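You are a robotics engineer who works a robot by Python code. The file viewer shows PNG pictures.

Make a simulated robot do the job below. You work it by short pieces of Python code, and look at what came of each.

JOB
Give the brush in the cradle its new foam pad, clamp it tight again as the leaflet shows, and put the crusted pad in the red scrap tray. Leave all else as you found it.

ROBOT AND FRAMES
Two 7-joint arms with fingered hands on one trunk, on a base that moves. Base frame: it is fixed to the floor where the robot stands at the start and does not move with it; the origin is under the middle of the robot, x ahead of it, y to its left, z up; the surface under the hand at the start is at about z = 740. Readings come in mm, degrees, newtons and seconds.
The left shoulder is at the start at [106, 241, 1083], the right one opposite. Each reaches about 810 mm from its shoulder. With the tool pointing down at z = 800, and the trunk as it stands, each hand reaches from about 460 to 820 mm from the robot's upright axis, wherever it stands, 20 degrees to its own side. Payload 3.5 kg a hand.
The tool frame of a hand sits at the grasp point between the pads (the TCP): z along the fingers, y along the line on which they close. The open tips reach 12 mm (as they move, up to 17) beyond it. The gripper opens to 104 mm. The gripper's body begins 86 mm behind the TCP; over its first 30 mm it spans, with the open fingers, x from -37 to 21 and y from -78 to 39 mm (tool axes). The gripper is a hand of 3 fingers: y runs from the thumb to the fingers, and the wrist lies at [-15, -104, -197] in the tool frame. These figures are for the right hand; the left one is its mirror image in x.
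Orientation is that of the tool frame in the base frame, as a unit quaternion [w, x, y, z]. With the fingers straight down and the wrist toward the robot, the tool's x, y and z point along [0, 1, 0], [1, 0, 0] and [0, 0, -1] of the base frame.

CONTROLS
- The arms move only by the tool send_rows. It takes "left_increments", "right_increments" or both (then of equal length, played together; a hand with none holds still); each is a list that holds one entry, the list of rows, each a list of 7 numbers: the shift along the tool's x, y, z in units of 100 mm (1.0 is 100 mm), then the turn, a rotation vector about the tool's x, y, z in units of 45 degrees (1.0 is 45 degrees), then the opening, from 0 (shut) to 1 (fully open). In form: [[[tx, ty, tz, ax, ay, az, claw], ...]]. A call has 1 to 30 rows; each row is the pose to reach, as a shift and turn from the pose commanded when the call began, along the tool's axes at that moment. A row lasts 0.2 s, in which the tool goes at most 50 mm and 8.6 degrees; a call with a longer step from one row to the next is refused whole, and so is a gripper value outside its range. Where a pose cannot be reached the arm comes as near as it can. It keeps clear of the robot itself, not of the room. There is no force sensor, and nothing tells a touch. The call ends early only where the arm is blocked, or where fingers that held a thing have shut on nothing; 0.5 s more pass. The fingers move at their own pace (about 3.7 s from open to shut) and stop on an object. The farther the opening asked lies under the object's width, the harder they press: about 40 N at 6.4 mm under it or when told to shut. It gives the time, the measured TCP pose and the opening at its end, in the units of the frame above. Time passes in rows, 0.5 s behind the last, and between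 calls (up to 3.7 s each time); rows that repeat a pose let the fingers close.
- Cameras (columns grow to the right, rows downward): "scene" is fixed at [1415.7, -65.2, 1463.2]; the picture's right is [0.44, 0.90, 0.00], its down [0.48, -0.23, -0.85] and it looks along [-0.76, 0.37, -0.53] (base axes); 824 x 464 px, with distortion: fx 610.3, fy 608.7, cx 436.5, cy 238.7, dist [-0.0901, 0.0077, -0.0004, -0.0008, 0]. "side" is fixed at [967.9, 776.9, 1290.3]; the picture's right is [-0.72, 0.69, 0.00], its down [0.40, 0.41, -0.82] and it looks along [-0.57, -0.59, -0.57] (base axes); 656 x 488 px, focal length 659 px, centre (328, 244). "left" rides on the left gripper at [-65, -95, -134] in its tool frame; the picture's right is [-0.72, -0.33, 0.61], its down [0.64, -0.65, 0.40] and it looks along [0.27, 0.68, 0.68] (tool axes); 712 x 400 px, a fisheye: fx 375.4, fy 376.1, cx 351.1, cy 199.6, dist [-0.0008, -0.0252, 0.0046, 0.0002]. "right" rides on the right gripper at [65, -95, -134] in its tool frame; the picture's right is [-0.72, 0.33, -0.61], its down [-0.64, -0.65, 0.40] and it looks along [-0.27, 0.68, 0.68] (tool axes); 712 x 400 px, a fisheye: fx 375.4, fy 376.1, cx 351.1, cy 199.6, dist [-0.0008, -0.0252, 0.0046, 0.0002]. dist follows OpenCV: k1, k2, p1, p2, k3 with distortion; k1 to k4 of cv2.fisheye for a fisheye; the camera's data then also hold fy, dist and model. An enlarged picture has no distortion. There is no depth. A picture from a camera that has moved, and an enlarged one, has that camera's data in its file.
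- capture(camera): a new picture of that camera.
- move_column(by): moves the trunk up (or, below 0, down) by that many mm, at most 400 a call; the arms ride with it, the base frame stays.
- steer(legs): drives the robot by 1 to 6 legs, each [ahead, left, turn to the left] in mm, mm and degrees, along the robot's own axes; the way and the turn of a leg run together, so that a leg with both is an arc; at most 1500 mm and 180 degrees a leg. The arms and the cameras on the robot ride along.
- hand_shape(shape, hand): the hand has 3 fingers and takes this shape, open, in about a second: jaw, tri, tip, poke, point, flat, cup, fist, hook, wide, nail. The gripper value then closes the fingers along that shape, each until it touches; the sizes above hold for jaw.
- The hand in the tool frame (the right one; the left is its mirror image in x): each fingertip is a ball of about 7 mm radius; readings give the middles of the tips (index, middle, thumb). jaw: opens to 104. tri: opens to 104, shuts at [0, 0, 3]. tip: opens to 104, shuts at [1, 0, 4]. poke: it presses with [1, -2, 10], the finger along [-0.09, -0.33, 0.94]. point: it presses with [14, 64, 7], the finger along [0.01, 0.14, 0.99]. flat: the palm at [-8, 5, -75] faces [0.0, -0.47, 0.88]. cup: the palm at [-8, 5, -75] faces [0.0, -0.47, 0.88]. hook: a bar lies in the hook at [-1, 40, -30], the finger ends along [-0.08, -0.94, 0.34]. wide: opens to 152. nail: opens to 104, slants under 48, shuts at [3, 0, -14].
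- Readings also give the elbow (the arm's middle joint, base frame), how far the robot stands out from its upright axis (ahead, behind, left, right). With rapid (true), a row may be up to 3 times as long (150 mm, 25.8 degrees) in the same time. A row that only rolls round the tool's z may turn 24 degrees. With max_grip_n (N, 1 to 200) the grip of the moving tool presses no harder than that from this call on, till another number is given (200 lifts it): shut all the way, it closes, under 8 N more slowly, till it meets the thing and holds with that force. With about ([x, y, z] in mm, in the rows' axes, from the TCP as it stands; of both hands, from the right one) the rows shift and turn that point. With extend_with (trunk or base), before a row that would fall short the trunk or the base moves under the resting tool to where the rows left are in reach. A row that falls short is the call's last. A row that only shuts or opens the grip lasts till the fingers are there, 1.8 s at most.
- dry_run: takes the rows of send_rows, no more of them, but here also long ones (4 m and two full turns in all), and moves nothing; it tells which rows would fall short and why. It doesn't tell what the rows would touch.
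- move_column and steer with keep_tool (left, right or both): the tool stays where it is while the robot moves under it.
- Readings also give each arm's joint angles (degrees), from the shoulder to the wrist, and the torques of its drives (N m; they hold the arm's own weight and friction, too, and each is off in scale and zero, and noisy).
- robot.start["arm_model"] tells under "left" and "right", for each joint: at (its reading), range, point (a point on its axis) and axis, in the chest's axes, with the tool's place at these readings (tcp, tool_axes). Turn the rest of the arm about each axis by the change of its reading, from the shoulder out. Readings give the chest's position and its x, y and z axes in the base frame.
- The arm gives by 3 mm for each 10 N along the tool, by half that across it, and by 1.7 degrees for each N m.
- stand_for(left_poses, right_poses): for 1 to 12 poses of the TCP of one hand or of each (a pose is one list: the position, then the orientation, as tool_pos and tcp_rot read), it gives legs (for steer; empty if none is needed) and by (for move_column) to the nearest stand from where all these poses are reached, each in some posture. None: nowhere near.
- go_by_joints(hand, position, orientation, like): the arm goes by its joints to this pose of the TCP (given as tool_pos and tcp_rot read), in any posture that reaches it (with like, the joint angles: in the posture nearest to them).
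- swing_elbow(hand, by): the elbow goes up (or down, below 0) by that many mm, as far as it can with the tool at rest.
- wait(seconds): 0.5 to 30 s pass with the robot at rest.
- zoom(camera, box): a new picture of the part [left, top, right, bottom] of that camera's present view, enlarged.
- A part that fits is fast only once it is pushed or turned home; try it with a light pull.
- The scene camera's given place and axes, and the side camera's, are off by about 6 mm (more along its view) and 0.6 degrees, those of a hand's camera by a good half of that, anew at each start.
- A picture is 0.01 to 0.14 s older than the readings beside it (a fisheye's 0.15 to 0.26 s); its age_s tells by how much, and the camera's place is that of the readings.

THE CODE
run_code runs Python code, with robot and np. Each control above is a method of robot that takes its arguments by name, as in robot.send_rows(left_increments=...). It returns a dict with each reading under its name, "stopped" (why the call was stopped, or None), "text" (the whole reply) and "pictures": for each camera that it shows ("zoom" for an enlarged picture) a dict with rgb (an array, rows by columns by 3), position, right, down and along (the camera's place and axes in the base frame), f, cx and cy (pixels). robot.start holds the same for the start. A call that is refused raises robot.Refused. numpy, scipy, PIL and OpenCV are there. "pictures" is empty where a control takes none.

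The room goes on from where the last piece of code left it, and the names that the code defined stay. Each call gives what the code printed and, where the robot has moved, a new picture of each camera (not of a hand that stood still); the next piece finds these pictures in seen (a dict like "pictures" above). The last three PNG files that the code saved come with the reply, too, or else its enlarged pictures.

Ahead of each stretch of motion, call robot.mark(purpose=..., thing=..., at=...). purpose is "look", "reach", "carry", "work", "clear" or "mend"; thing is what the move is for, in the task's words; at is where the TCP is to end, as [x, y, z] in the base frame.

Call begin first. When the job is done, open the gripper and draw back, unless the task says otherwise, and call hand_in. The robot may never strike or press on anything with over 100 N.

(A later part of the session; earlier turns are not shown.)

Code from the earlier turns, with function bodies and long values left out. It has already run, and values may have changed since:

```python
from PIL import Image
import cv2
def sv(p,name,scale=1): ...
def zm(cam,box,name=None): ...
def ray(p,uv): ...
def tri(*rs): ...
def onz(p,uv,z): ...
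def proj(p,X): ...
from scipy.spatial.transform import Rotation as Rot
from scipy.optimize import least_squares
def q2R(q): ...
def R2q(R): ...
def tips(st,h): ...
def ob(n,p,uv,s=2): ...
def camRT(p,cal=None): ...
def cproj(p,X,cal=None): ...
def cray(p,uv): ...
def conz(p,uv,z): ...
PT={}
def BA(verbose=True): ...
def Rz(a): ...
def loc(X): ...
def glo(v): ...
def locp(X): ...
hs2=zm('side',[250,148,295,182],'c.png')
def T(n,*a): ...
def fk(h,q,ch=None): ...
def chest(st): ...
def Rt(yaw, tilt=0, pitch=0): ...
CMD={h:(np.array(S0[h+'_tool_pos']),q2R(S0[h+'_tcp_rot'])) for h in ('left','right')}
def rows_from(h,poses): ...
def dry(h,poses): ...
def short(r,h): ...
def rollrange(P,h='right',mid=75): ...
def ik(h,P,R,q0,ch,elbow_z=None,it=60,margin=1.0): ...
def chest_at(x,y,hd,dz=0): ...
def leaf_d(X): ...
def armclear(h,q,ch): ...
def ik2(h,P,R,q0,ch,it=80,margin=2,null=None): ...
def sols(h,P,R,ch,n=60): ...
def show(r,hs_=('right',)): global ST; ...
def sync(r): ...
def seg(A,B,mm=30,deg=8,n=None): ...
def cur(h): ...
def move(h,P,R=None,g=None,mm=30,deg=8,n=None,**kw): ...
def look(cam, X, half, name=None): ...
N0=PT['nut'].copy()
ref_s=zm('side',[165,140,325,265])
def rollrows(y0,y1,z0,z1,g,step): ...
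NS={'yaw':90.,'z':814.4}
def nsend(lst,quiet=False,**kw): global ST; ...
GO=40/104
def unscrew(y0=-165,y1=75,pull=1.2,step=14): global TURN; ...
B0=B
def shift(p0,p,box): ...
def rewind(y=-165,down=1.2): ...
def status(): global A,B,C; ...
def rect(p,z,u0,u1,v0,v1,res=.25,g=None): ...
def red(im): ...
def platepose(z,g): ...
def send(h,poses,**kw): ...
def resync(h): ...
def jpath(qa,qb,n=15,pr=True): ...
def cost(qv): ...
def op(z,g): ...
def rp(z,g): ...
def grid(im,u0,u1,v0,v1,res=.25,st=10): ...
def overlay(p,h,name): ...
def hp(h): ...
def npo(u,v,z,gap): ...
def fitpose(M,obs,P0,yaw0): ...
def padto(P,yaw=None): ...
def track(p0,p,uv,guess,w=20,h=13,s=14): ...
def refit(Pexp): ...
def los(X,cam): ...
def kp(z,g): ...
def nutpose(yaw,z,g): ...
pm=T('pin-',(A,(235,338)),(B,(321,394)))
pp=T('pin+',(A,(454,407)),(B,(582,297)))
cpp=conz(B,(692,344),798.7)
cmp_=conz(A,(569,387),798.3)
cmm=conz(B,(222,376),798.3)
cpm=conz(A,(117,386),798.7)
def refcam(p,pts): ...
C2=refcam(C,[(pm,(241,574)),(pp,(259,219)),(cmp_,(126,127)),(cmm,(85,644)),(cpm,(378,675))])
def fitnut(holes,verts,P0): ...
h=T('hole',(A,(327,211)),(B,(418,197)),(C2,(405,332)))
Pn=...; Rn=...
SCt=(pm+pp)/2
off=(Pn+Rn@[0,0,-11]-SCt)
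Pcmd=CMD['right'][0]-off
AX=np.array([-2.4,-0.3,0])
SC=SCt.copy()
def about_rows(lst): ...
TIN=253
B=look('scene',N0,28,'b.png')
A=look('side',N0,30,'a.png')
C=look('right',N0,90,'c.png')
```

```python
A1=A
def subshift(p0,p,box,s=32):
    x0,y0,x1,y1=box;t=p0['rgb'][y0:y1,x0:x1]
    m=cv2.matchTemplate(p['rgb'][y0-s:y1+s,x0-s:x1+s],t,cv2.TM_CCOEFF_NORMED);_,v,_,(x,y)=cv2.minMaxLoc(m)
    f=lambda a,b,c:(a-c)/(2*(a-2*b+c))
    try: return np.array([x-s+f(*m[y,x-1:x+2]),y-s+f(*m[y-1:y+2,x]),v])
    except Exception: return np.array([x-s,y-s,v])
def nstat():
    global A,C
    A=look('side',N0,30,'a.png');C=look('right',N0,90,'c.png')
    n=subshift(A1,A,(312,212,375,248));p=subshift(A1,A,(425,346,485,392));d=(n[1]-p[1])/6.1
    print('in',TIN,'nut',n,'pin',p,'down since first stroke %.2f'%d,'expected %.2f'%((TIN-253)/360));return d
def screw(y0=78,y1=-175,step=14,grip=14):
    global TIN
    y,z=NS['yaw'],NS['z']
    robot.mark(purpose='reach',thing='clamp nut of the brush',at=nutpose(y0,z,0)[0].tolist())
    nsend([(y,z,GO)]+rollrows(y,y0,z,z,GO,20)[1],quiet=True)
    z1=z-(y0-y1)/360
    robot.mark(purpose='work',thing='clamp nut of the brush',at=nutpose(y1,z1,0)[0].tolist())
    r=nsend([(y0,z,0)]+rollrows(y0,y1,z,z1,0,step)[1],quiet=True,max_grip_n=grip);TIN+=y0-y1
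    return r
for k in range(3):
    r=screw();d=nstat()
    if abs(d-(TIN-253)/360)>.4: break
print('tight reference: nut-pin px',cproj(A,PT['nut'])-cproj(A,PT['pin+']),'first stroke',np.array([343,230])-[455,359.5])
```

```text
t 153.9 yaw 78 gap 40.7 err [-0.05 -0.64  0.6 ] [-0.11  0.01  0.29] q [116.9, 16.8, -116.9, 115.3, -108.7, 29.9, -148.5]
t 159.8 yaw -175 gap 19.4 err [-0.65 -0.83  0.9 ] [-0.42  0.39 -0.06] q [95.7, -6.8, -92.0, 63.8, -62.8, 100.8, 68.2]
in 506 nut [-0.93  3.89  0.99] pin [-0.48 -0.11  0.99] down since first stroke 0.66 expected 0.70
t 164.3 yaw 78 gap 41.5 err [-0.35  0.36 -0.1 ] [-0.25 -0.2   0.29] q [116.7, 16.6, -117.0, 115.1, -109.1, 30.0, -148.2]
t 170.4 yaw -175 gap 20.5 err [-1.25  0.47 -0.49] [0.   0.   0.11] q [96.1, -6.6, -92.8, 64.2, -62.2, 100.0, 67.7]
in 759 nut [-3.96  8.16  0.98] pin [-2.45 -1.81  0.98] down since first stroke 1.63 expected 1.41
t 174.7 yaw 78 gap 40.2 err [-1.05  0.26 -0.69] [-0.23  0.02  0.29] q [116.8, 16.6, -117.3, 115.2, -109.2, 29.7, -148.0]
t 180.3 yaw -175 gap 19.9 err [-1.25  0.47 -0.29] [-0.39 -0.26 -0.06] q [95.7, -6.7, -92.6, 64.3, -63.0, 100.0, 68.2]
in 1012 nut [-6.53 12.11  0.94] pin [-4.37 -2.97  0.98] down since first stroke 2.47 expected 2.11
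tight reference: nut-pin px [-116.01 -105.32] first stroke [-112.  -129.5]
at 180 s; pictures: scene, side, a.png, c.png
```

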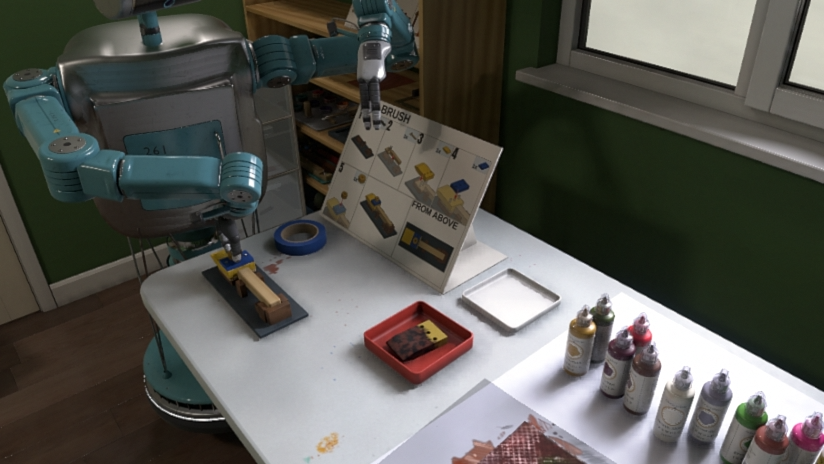

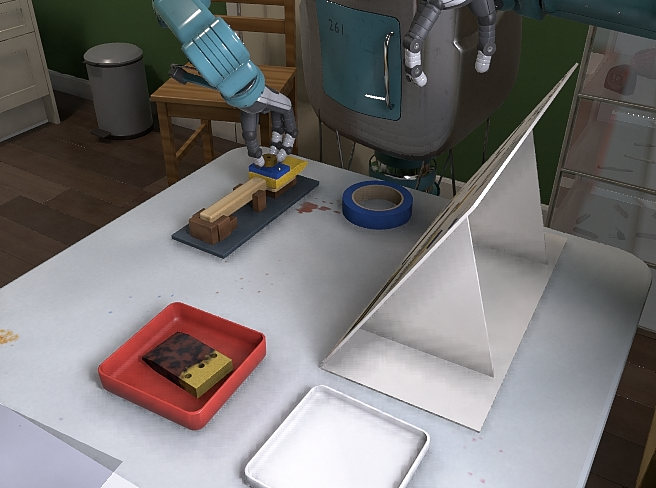

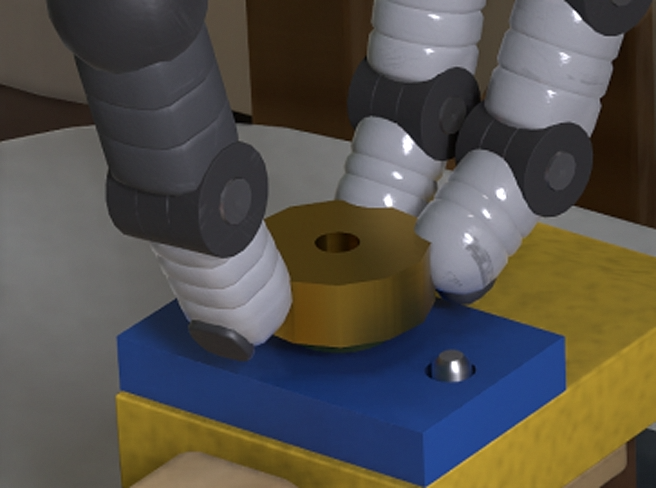

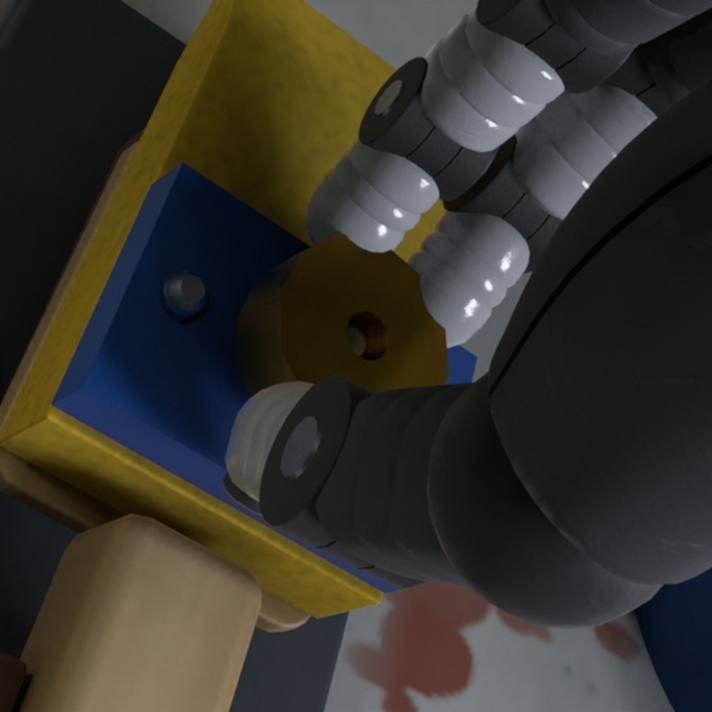

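```python
r=screw();d=nstat()
def cradle():
    S=zm('side',[165,140,325,265],'b.png')
    a=subshift(ref_s,S,(205,420,290,472),14);b=subshift(ref_s,S,(585,140,635,195),14);c=subshift(ref_s,S,(145,270,215,325),14)
    print('cradle corners',a,b,'handle end',c);return a,b,c
cradle();print(r['right_joint torques'],NS)
```

```text
t 184.9 yaw 78 gap 40.2 err [-0.05 -0.34 -0.59] [-0.14 -0.22  0.07] q [115.5, 17.1, -116.2, 115.2, -110.1, 30.8, -148.0]
t 190.7 yaw -175 gap 19.0 err [ 0.25 -1.63  1.11] [-0.34  0.31  0.03] q [95.5, -6.8, -92.4, 63.7, -62.9, 100.4, 67.8]
in 1265 nut [ 0.71 16.21  0.83] pin [ 0.25 -0.04  0.98] down since first stroke 2.66 expected 2.81
cradle corners [0.   0.05 1.  ] [0.01 0.   1.  ] handle end [-0.67 -0.41  0.97]
[13.36, -2.12, 5.08, 0.69, 0.46, -0.47, -0.21] {'yaw': np.float64(-175.0), 'z': np.float64(813.6888888888889)}
at 191 s; pictures: scene, side, a.png, c.png, b.png
```

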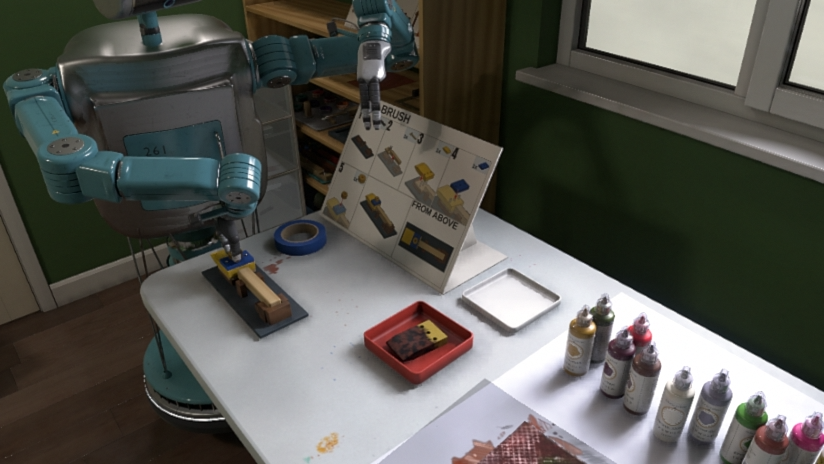

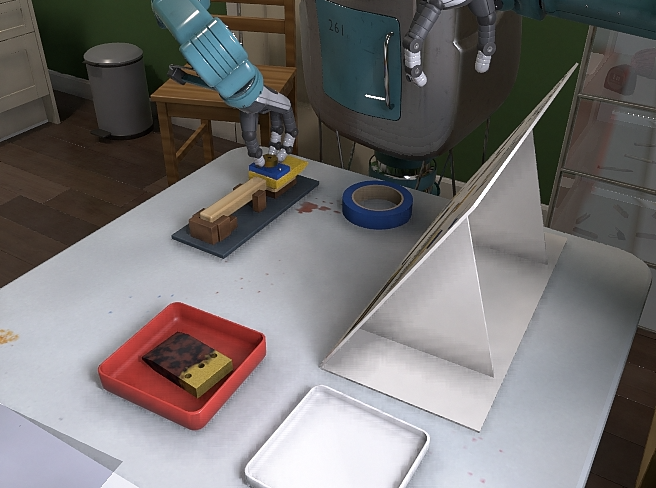

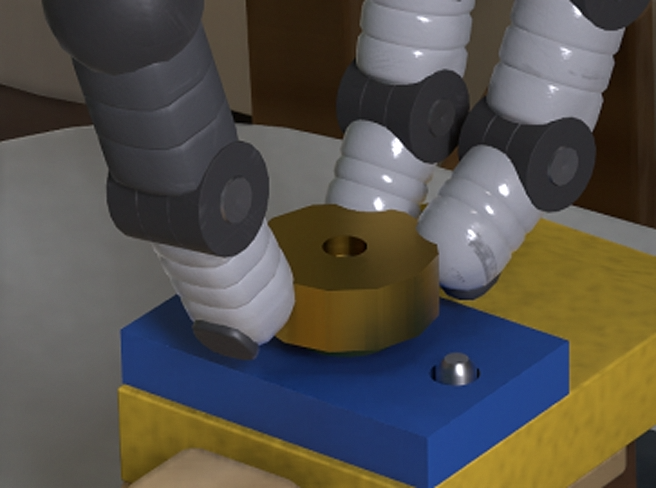

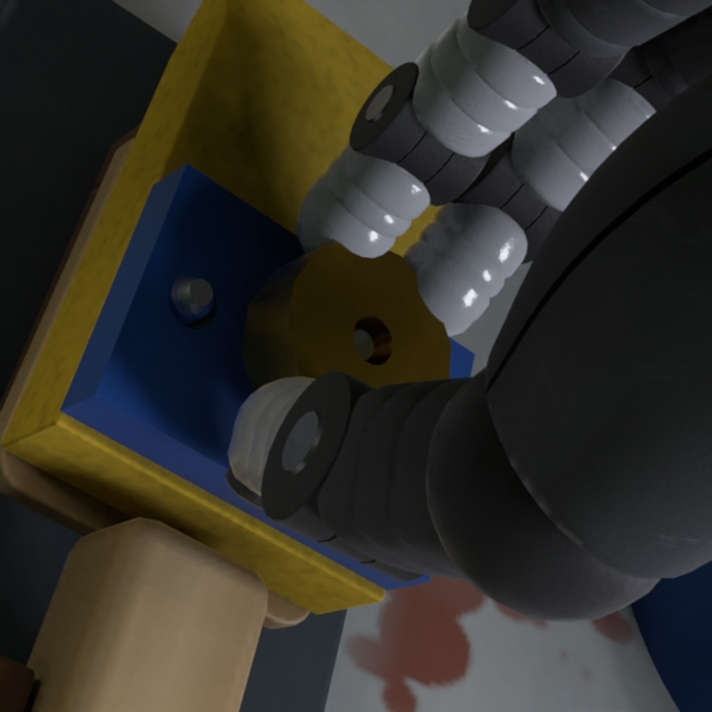

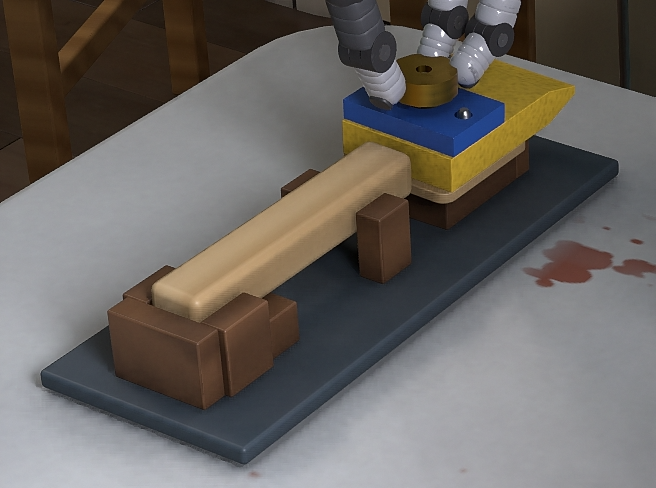

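```python
r=screw(78,-60);a,b,c=cradle();print(r['right_joint torques'])
if max(np.abs(a[:2]).max(),np.abs(b[:2]).max())<1.5:
    z=NS['z'];robot.mark(purpose='work',thing='clamp nut of the brush',at=nutpose(-175,z-.3,0)[0].tolist())
    r=nsend(rollrows(-60,-175,z,z-.3,0,12)[1]);TIN+=115
    d=nstat();cradle()
```

```text
t 195.2 yaw 78 gap 40.6 err [-0.65 -0.84 -1.29] [-0.14 -0.22  0.29] q [115.7, 16.9, -116.5, 115.2, -110.1, 30.6, -148.0]
t 199.0 yaw -60 gap 17.7 err [-1.57  0.21  0.69] [-0.46 -0.48  0.02] q [100.7, -15.2, -101.1, 88.8, -103.7, 116.0, -16.9]
cradle corners [ 0.05 -0.    1.  ] [0.01 0.01 1.  ] handle end [ 1.05 -1.67  0.97]
[11.21, -1.68, 6.7, 0.46, -0.26, 0.16, 0.06]
t 201.6 stopped None base [-46.8, -20.3, 0.0] chest [39.1, -19.1, 1087.2]
right [364.3, 30.0, 812.9] loc [ -2.37  -2.16 812.9 ] yaw -174.6 z [0.003, -0.008, -1.0] gap 17.5 tips [[6.6, 13.9, 3.8], [-11.5, 16.2, 4.0], [-3.2, -18.3, 3.4]]
   q [95.5, -6.7, -92.4, 64.2, -63.3, 100.5, 67.8] tau [13.16, -1.65, 6.31, 0.38, 0.47, -0.72, -0.03] elbow [351.0, -196.1, 1042.4]
{"right joints allow a turn about the tool's z of": [90.0, -310.0]}
   err [-1.95 -1.63 -0.11] [-0.48 -0.18  0.43]
in 1518 nut [ 2.54 19.36  0.7 ] pin [1.08 0.33 0.96] down since first stroke 3.12 expected 3.51
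cradle corners [0.01 0.05 1.  ] [0.02 0.   1.  ] handle end [-0.64 -0.47  0.97]
at 202 s; pictures: scene, side, a.png, c.png, b.png
```

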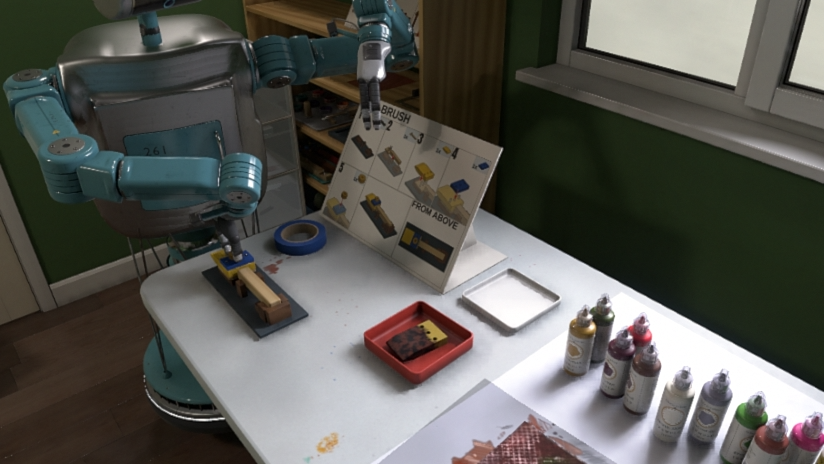

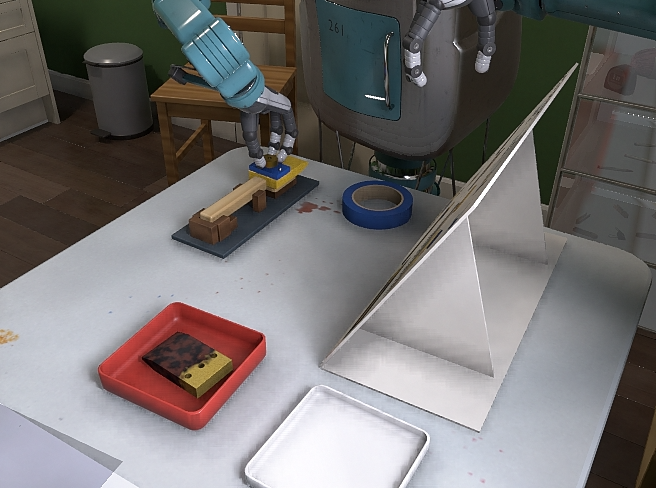

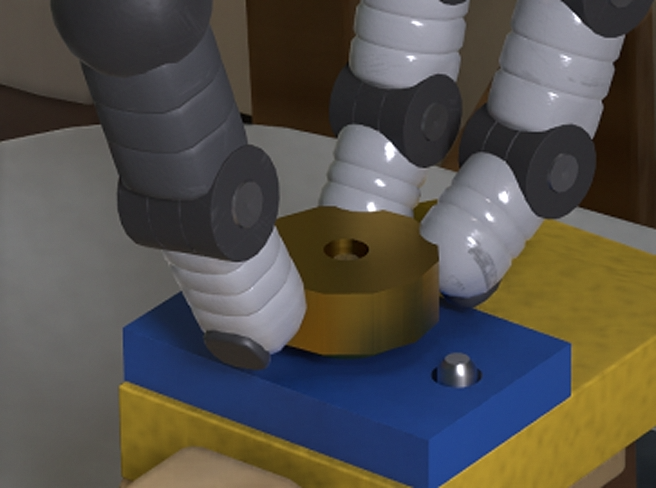

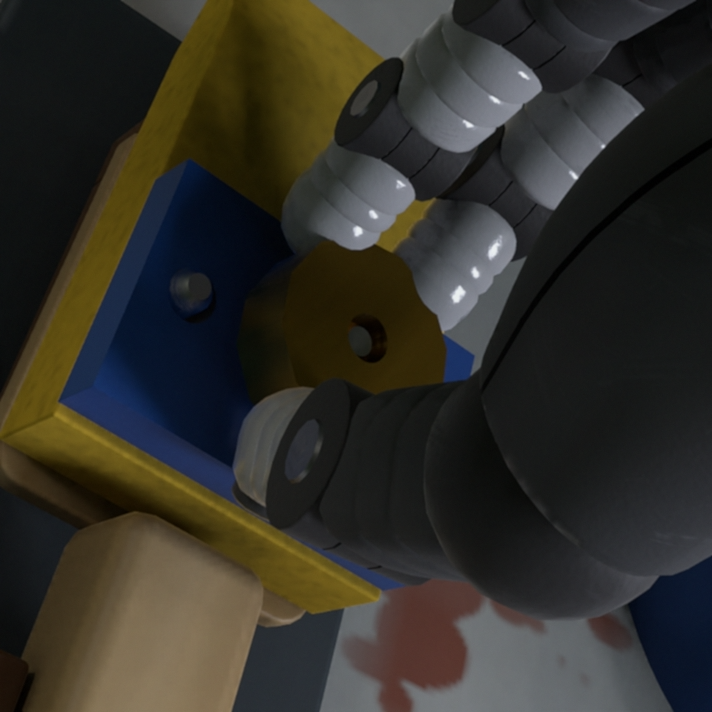

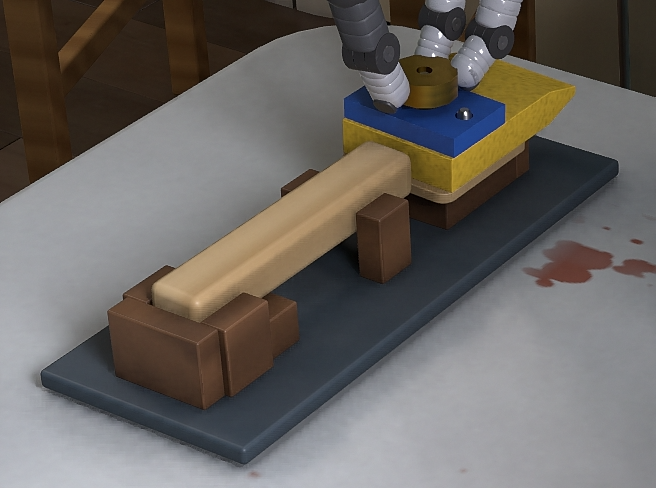

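```python
A2_=A
AX=np.array([-2.0,0.5,0]);SC=glo([0.4,0.7,0])
z=NS['z']
robot.mark(purpose='reach',thing='clamp nut of the brush',at=nutpose(-110,z,0)[0].tolist())
r=nsend([(-175,z,GO)],quiet=True)
Ao=zm('side',[250,148,295,182],'a.png');Ao['cam']='side'
r=nsend(rollrows(-175,-110,z,813.2,GO,20)[1])
Bo=zm('scene',[200,238,275,286],'b.png');Bo['cam']='scene';Co=look('right',N0,90,'c.png')
```

```text
t 203.0 yaw -175 gap 41.3 err [-0.66  0.2  -0.51] [ 0.01 -0.16  0.11] q [95.5, -6.5, -92.4, 64.2, -63.3, 100.0, 67.6]
t 204.4 stopped None base [-46.8, -20.3, 0.0] chest [39.3, -18.8, 1087.2]
right [367.2, 33.1, 813.2] loc [  1.2    0.13 813.2 ] yaw -109.7 z [-0.001, -0.004, -1.0] gap 40.9 tips [[5.6, 27.3, 3.4], [-11.0, 27.3, 4.8], [-0.4, -28.0, 3.2]]
   q [100.5, -19.6, -101.3, 64.4, -79.3, 115.5, 15.2] tau [12.27, -0.15, 4.79, 0.35, 0.1, 0.74, -0.04] elbow [333.9, -128.8, 1059.3]
{"right joints allow a turn about the tool's z of": [150.0, -200.0]}
   err [-1.13 -0.14  0.  ] [-0.23  0.04  0.3 ]
at 204 s; pictures: scene, right, side, a.png, b.png, c.png
```

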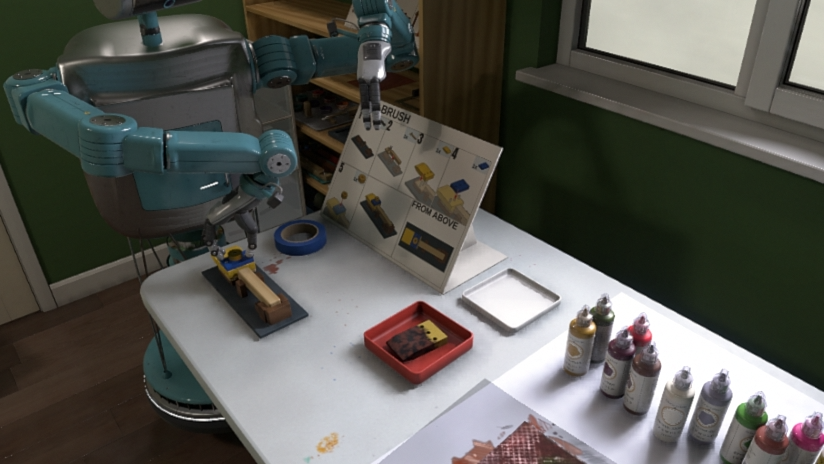

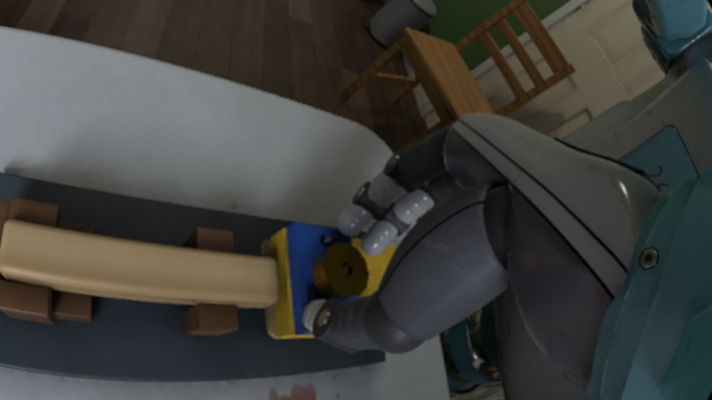

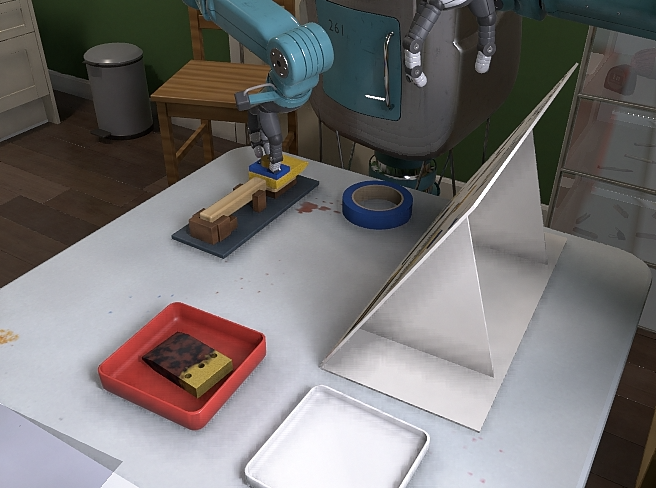

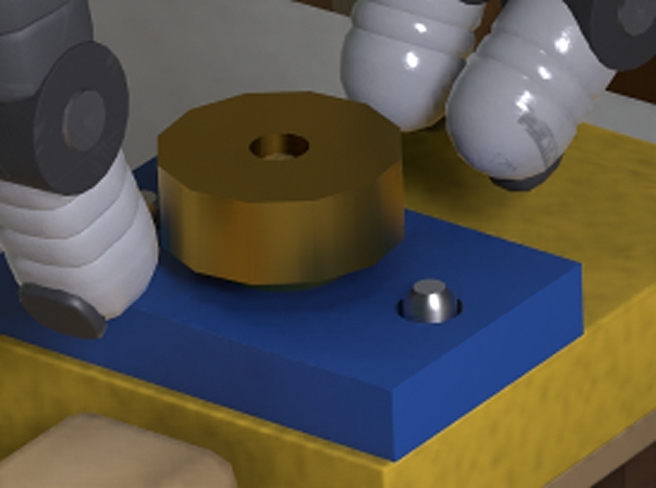

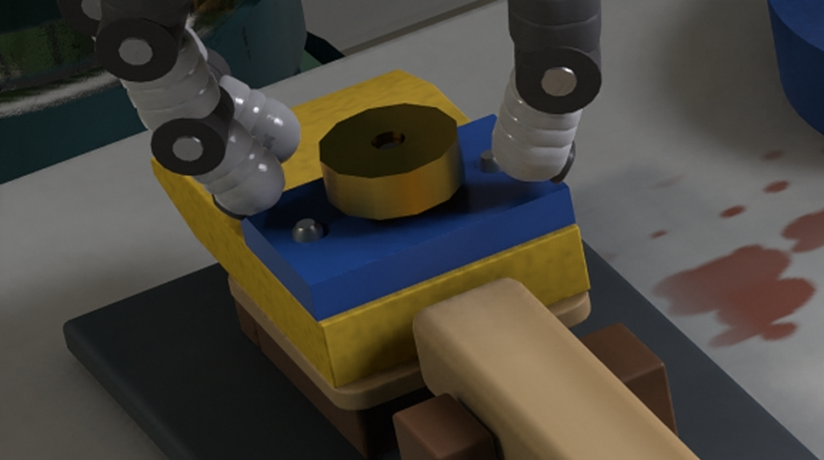

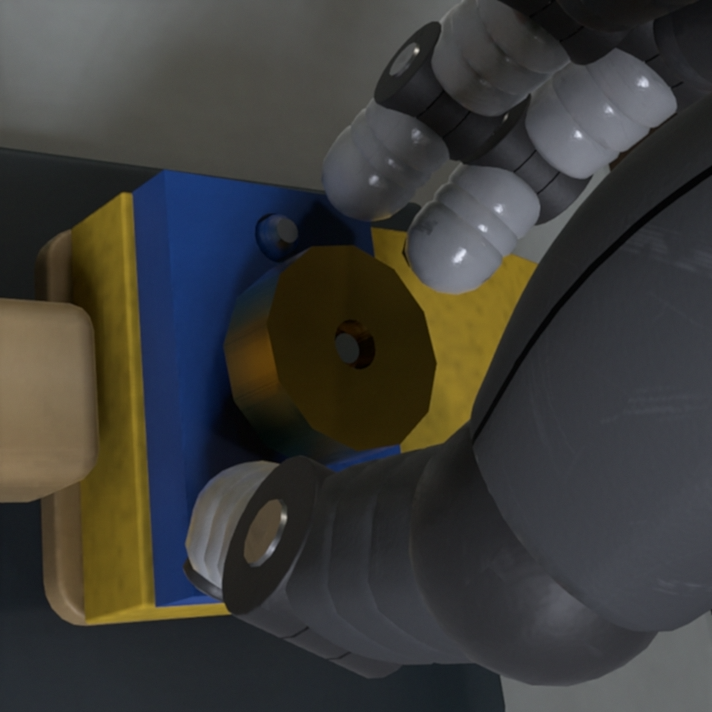

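```python
z=NS['z']
robot.mark(purpose='work',thing='clamp nut of the brush',at=nutpose(-150,z,0)[0].tolist())
r=nsend([(-110,z,0)]+[(a,z,0) for a in (-114,-120,-126,-132,-138,-144,-150,-155)],max_grip_n=30)
cradle()
A3_=zm('side',[250,148,295,182]);A3_['cam']='side';C3=look('right',N0,90,'c.png')
Image.fromarray(np.vstack([np.hstack([hs2['rgb'][60:340,110:500],Ao['rgb'][60:340,110:500]]),np.hstack([A3_['rgb'][60:340,110:500],A3_['rgb'][60:340,110:500]*0])])).resize((1170,840)).save('a.png')
```

```text
t 207.9 stopped None base [-46.8, -20.3, 0.0] chest [39.4, -19.2, 1087.2]
right [367.2, 28.6, 813.4] loc [  0.09  -4.23 813.4 ] yaw -154.4 z [-0.0, -0.004, -1.0] gap 17.5 tips [[6.2, 13.8, 3.0], [-11.7, 16.9, 4.5], [-1.9, -16.2, 2.4]]
   q [96.5, -13.1, -94.8, 58.4, -67.2, 109.1, 49.8] tau [12.74, -3.44, 6.18, 0.8, 1.08, -0.72, 0.04] elbow [342.0, -164.2, 1045.3]
{"right joints allow a turn about the tool's z of": [110.0, -280.0]}
   err [-0.38 -3.25  0.2 ] [-0.25  0.03  0.58]
cradle corners [0.   0.05 1.  ] [0.03 0.01 1.  ] handle end [-0.05 -0.56  0.97]
at 208 s; pictures: scene, right, side, b.png, c.png, a.png
```

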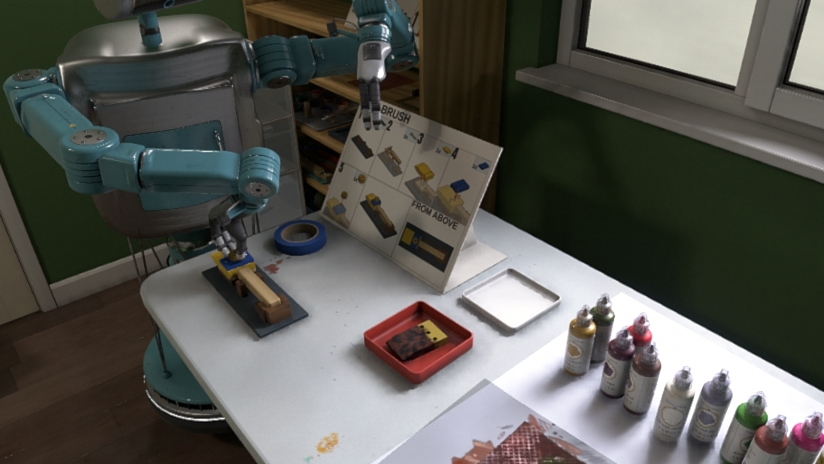

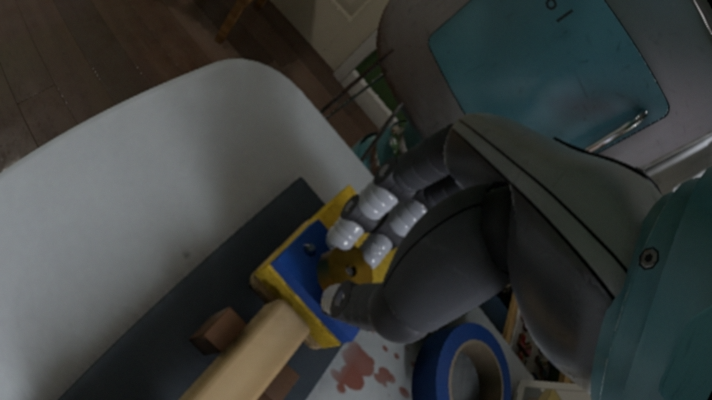

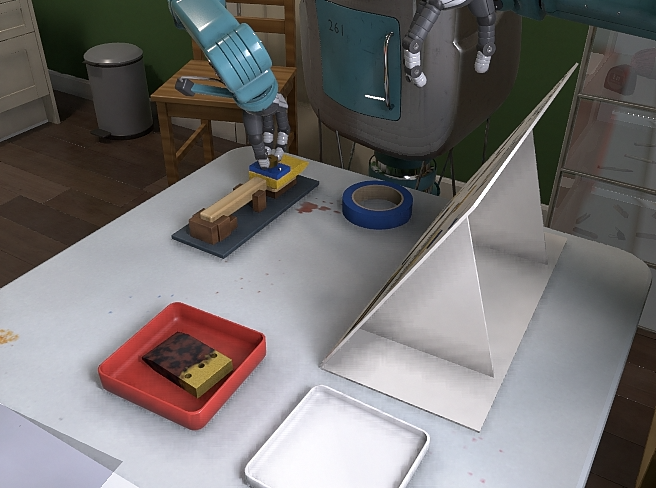

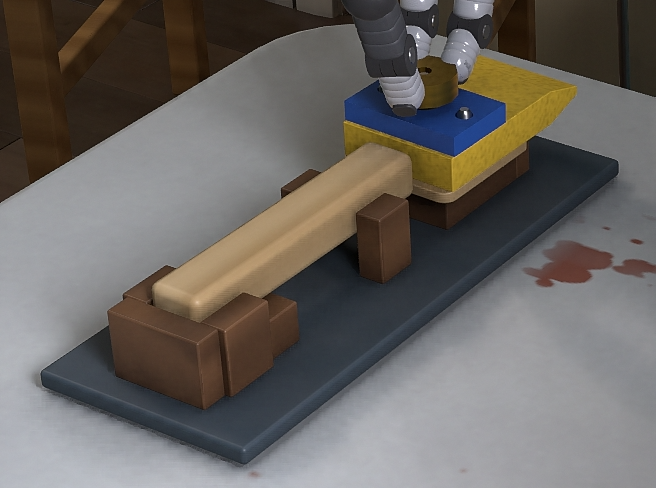

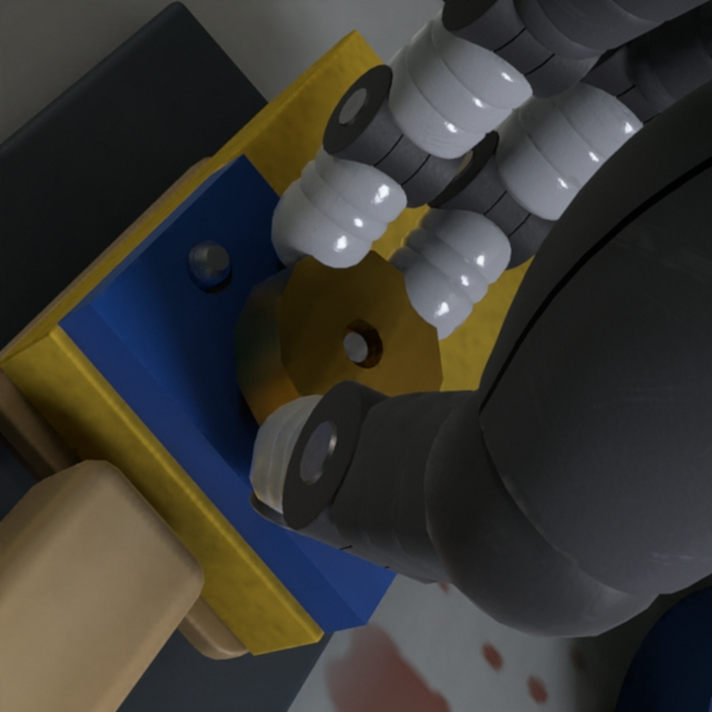

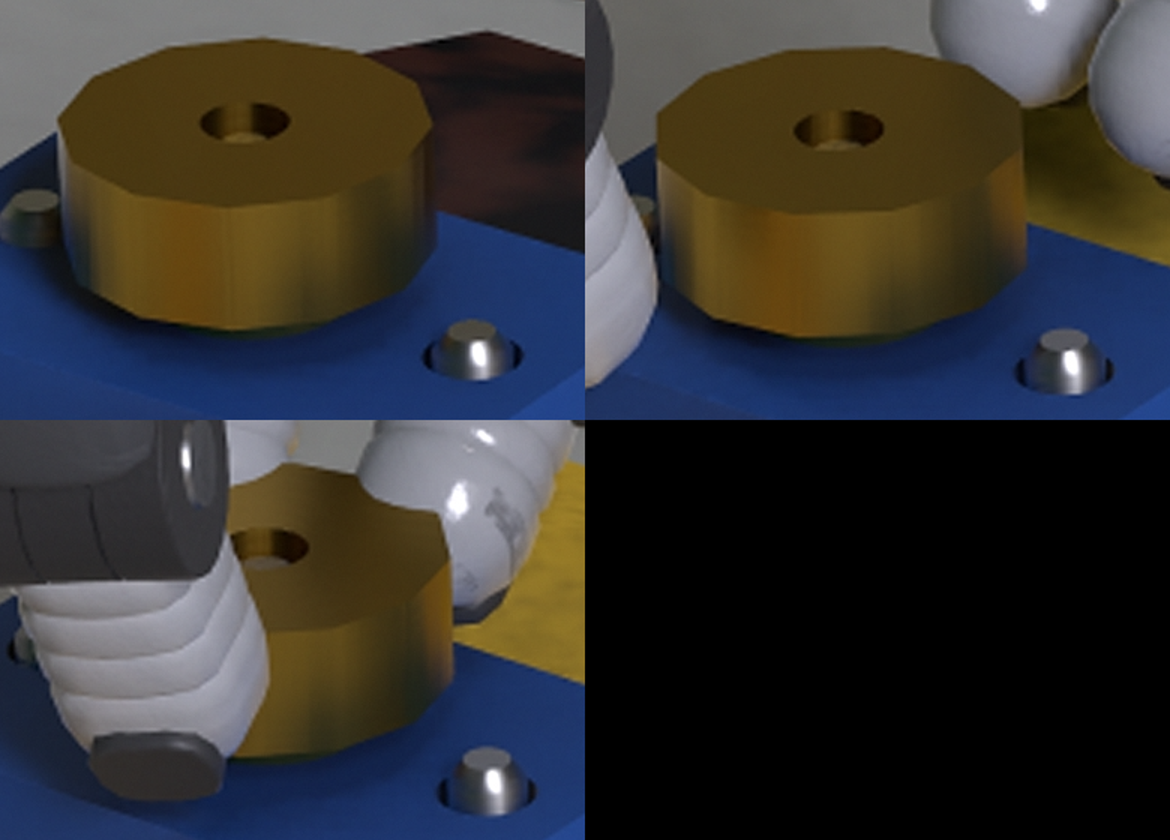

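```python
robot.mark(purpose='work',thing='clamp nut of the brush',at=nutpose(-173,z,0)[0].tolist())
r=nsend([(a,z,0) for a in (-159,-164,-169,-173)])
cradle()
A4_=zm('side',[250,148,295,182]);A4_['cam']='side';C4=look('right',N0,90,'c.png')
Image.fromarray(np.vstack([np.hstack([hs2['rgb'][60:340,110:500],Ao['rgb'][60:340,110:500]]),np.hstack([A3_['rgb'][60:340,110:500],A4_['rgb'][60:340,110:500]])])).resize((1170,840)).save('a.png')
```

```text
t 209.5 stopped None base [-46.8, -20.3, 0.0] chest [37.6, -19.6, 1088.7]
right [361.8, 30.8, 815.0] loc [ -4.6   -0.76 815.  ] yaw -172.6 z [-0.007, -0.002, -1.0] gap 11.0 tips [[5.3, 9.4, 1.1], [-10.8, 11.5, 2.8], [10.6, 4.0, -4.4]]
   q [95.4, -7.4, -92.2, 63.5, -63.4, 101.7, 66.0] tau [14.98, 0.45, 5.52, -1.5, -1.3, -0.78, -0.11] elbow [350.4, -193.9, 1037.3]
{"right joints allow a turn about the tool's z of": [90.0, -260.0]}
   err [-5.22 -0.73  1.8 ] [-0.11  0.4   0.38]
cradle corners [-5.83  5.02  0.99] [1.78 5.25 0.98] handle end [-3.75  1.92  0.94]
at 210 s; pictures: scene, right, side, b.png, c.png, a.png
```

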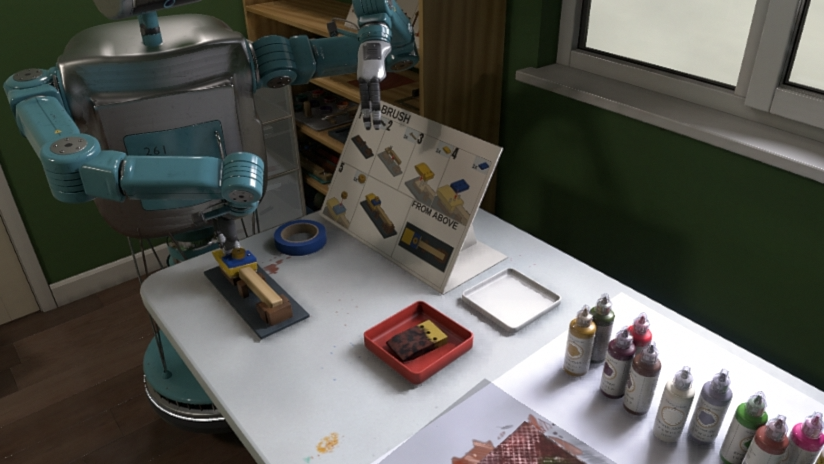

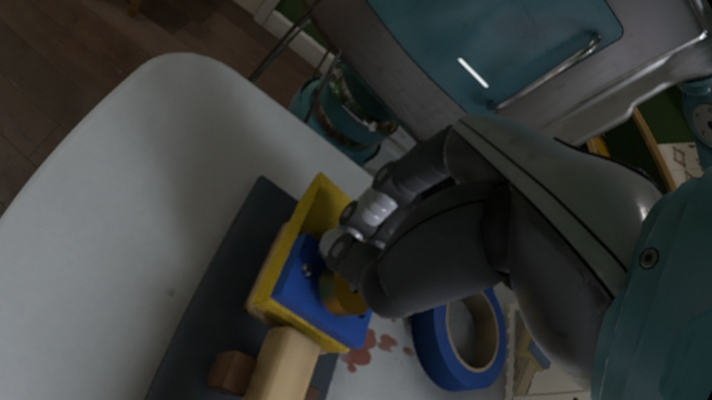

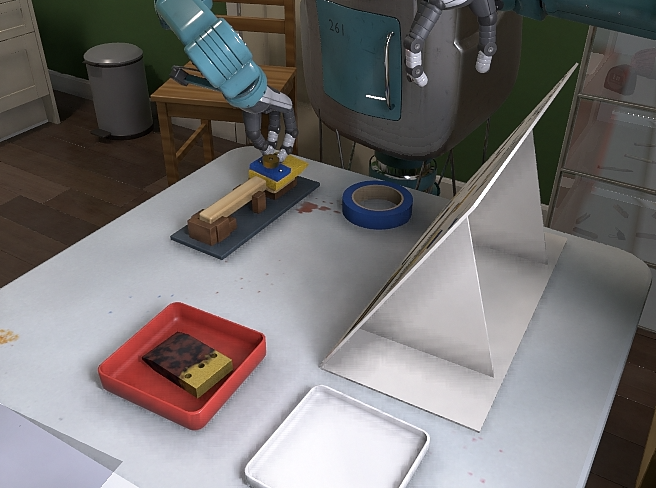

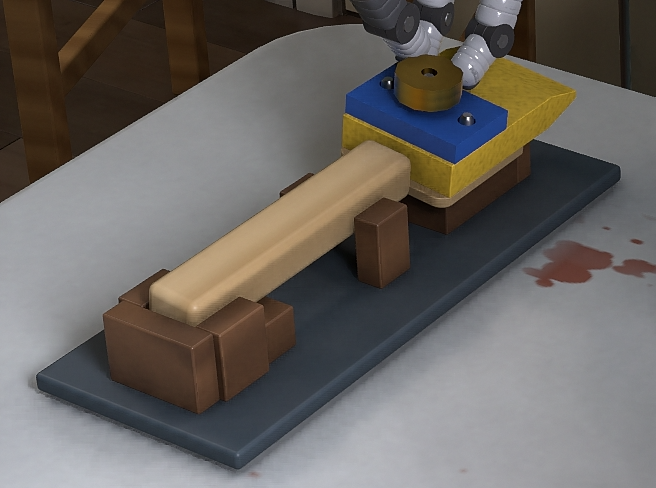

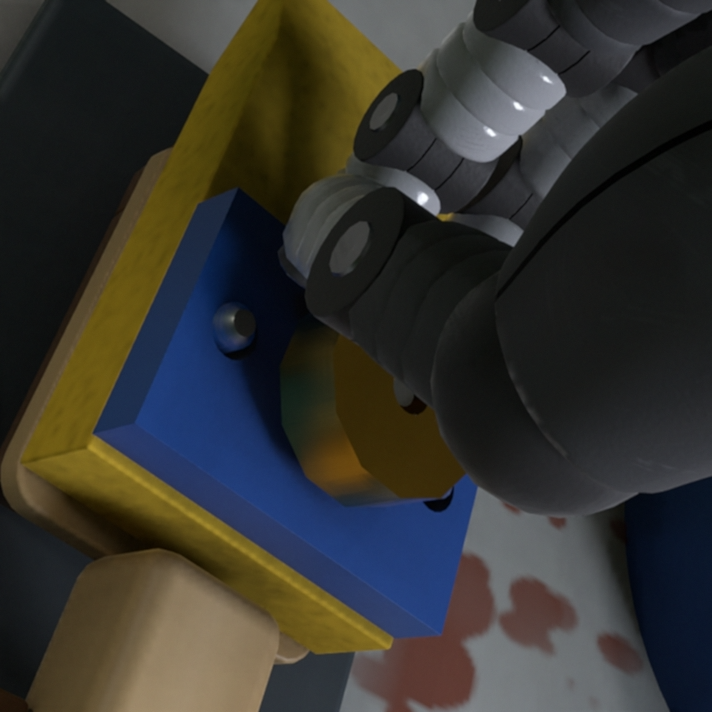

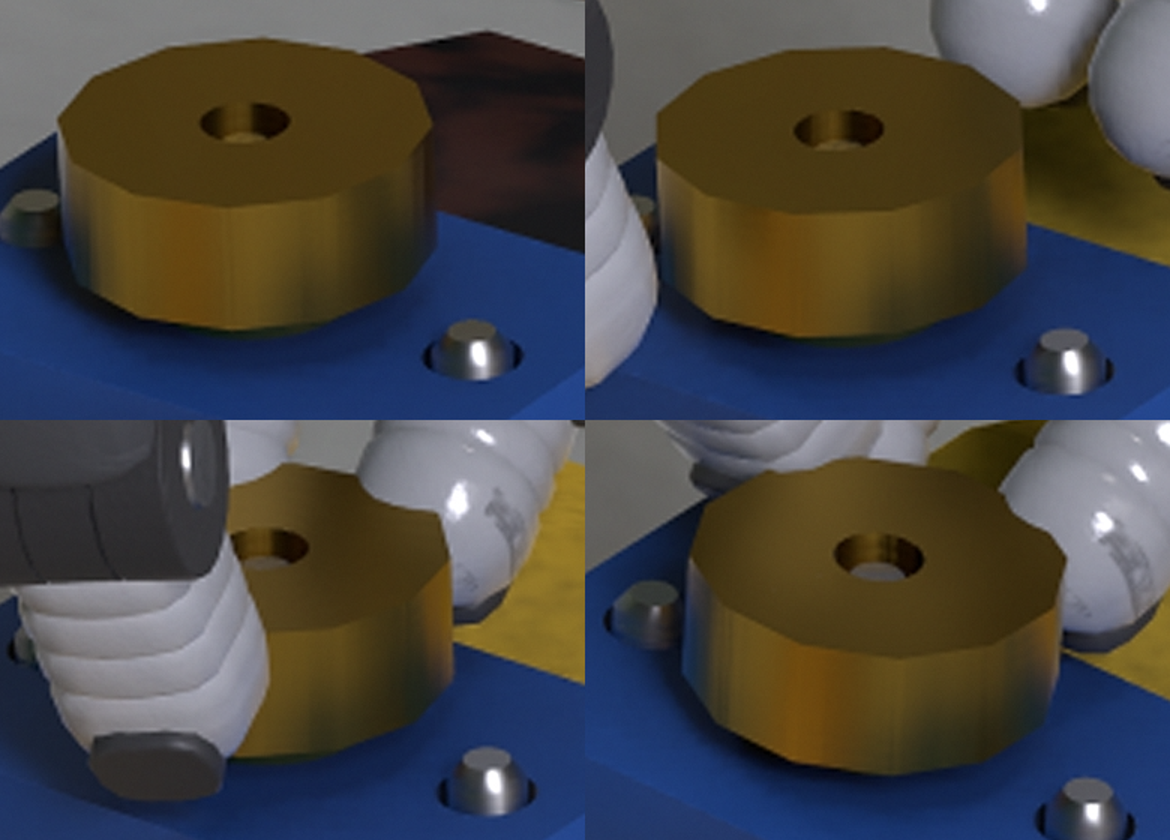

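```python
P0,Rr,_=cur('right');yv=Rr[:,1]
robot.mark(purpose='mend',thing='clamp nut of the brush',at=(P0+yv*11+[0,0,28]).tolist())
try:
    r=send('right',[(P0+yv*5+[0,0,1],Rr,0),(P0+yv*10+[0,0,3],Rr,0),(P0+yv*12+[0,0,9],Rr,0),(P0+yv*11+[0,0,18],Rr,0),(P0+yv*8+[0,0,26],Rr,0),(P0+yv*4+[0,0,30],Rr,GO)],max_grip_n=8)
except RuntimeError as e: print(e)
cradle()
A5_=zm('side',[250,148,295,182],'a.png');A5_['cam']='side';B5=zm('scene',[200,238,275,286],'c.png');B5['cam']='scene'
```

```text
t 211.4 stopped None base [-46.8, -20.3, 0.0] chest [40.0, -20.5, 1086.7]
right [362.9, 31.7, 844.1] loc [ -3.31  -0.16 844.1 ] yaw -172.8 z [-0.001, -0.004, -1.0] gap 27.0 tips [[6.1, 24.8, 5.8], [-11.5, 24.3, 3.5], [0.1, -25.7, 3.1]]
   q [98.1, -6.5, -90.1, 66.0, -61.4, 103.0, 68.9] tau [13.38, -0.94, 5.25, 1.06, 0.55, 0.37, -0.07] elbow [354.8, -196.1, 1050.8]
{"right joints allow a turn about the tool's z of": [90.0, -250.0]}
   err [-0.15  0.66  0.9 ] [-0.25  0.07  0.22]
cradle corners [-5.84  5.01  0.99] [1.78 5.26 0.99] handle end [-3.79  3.96  0.99]
at 212 s; pictures: scene, right, side, b.png, a.png, c.png
```

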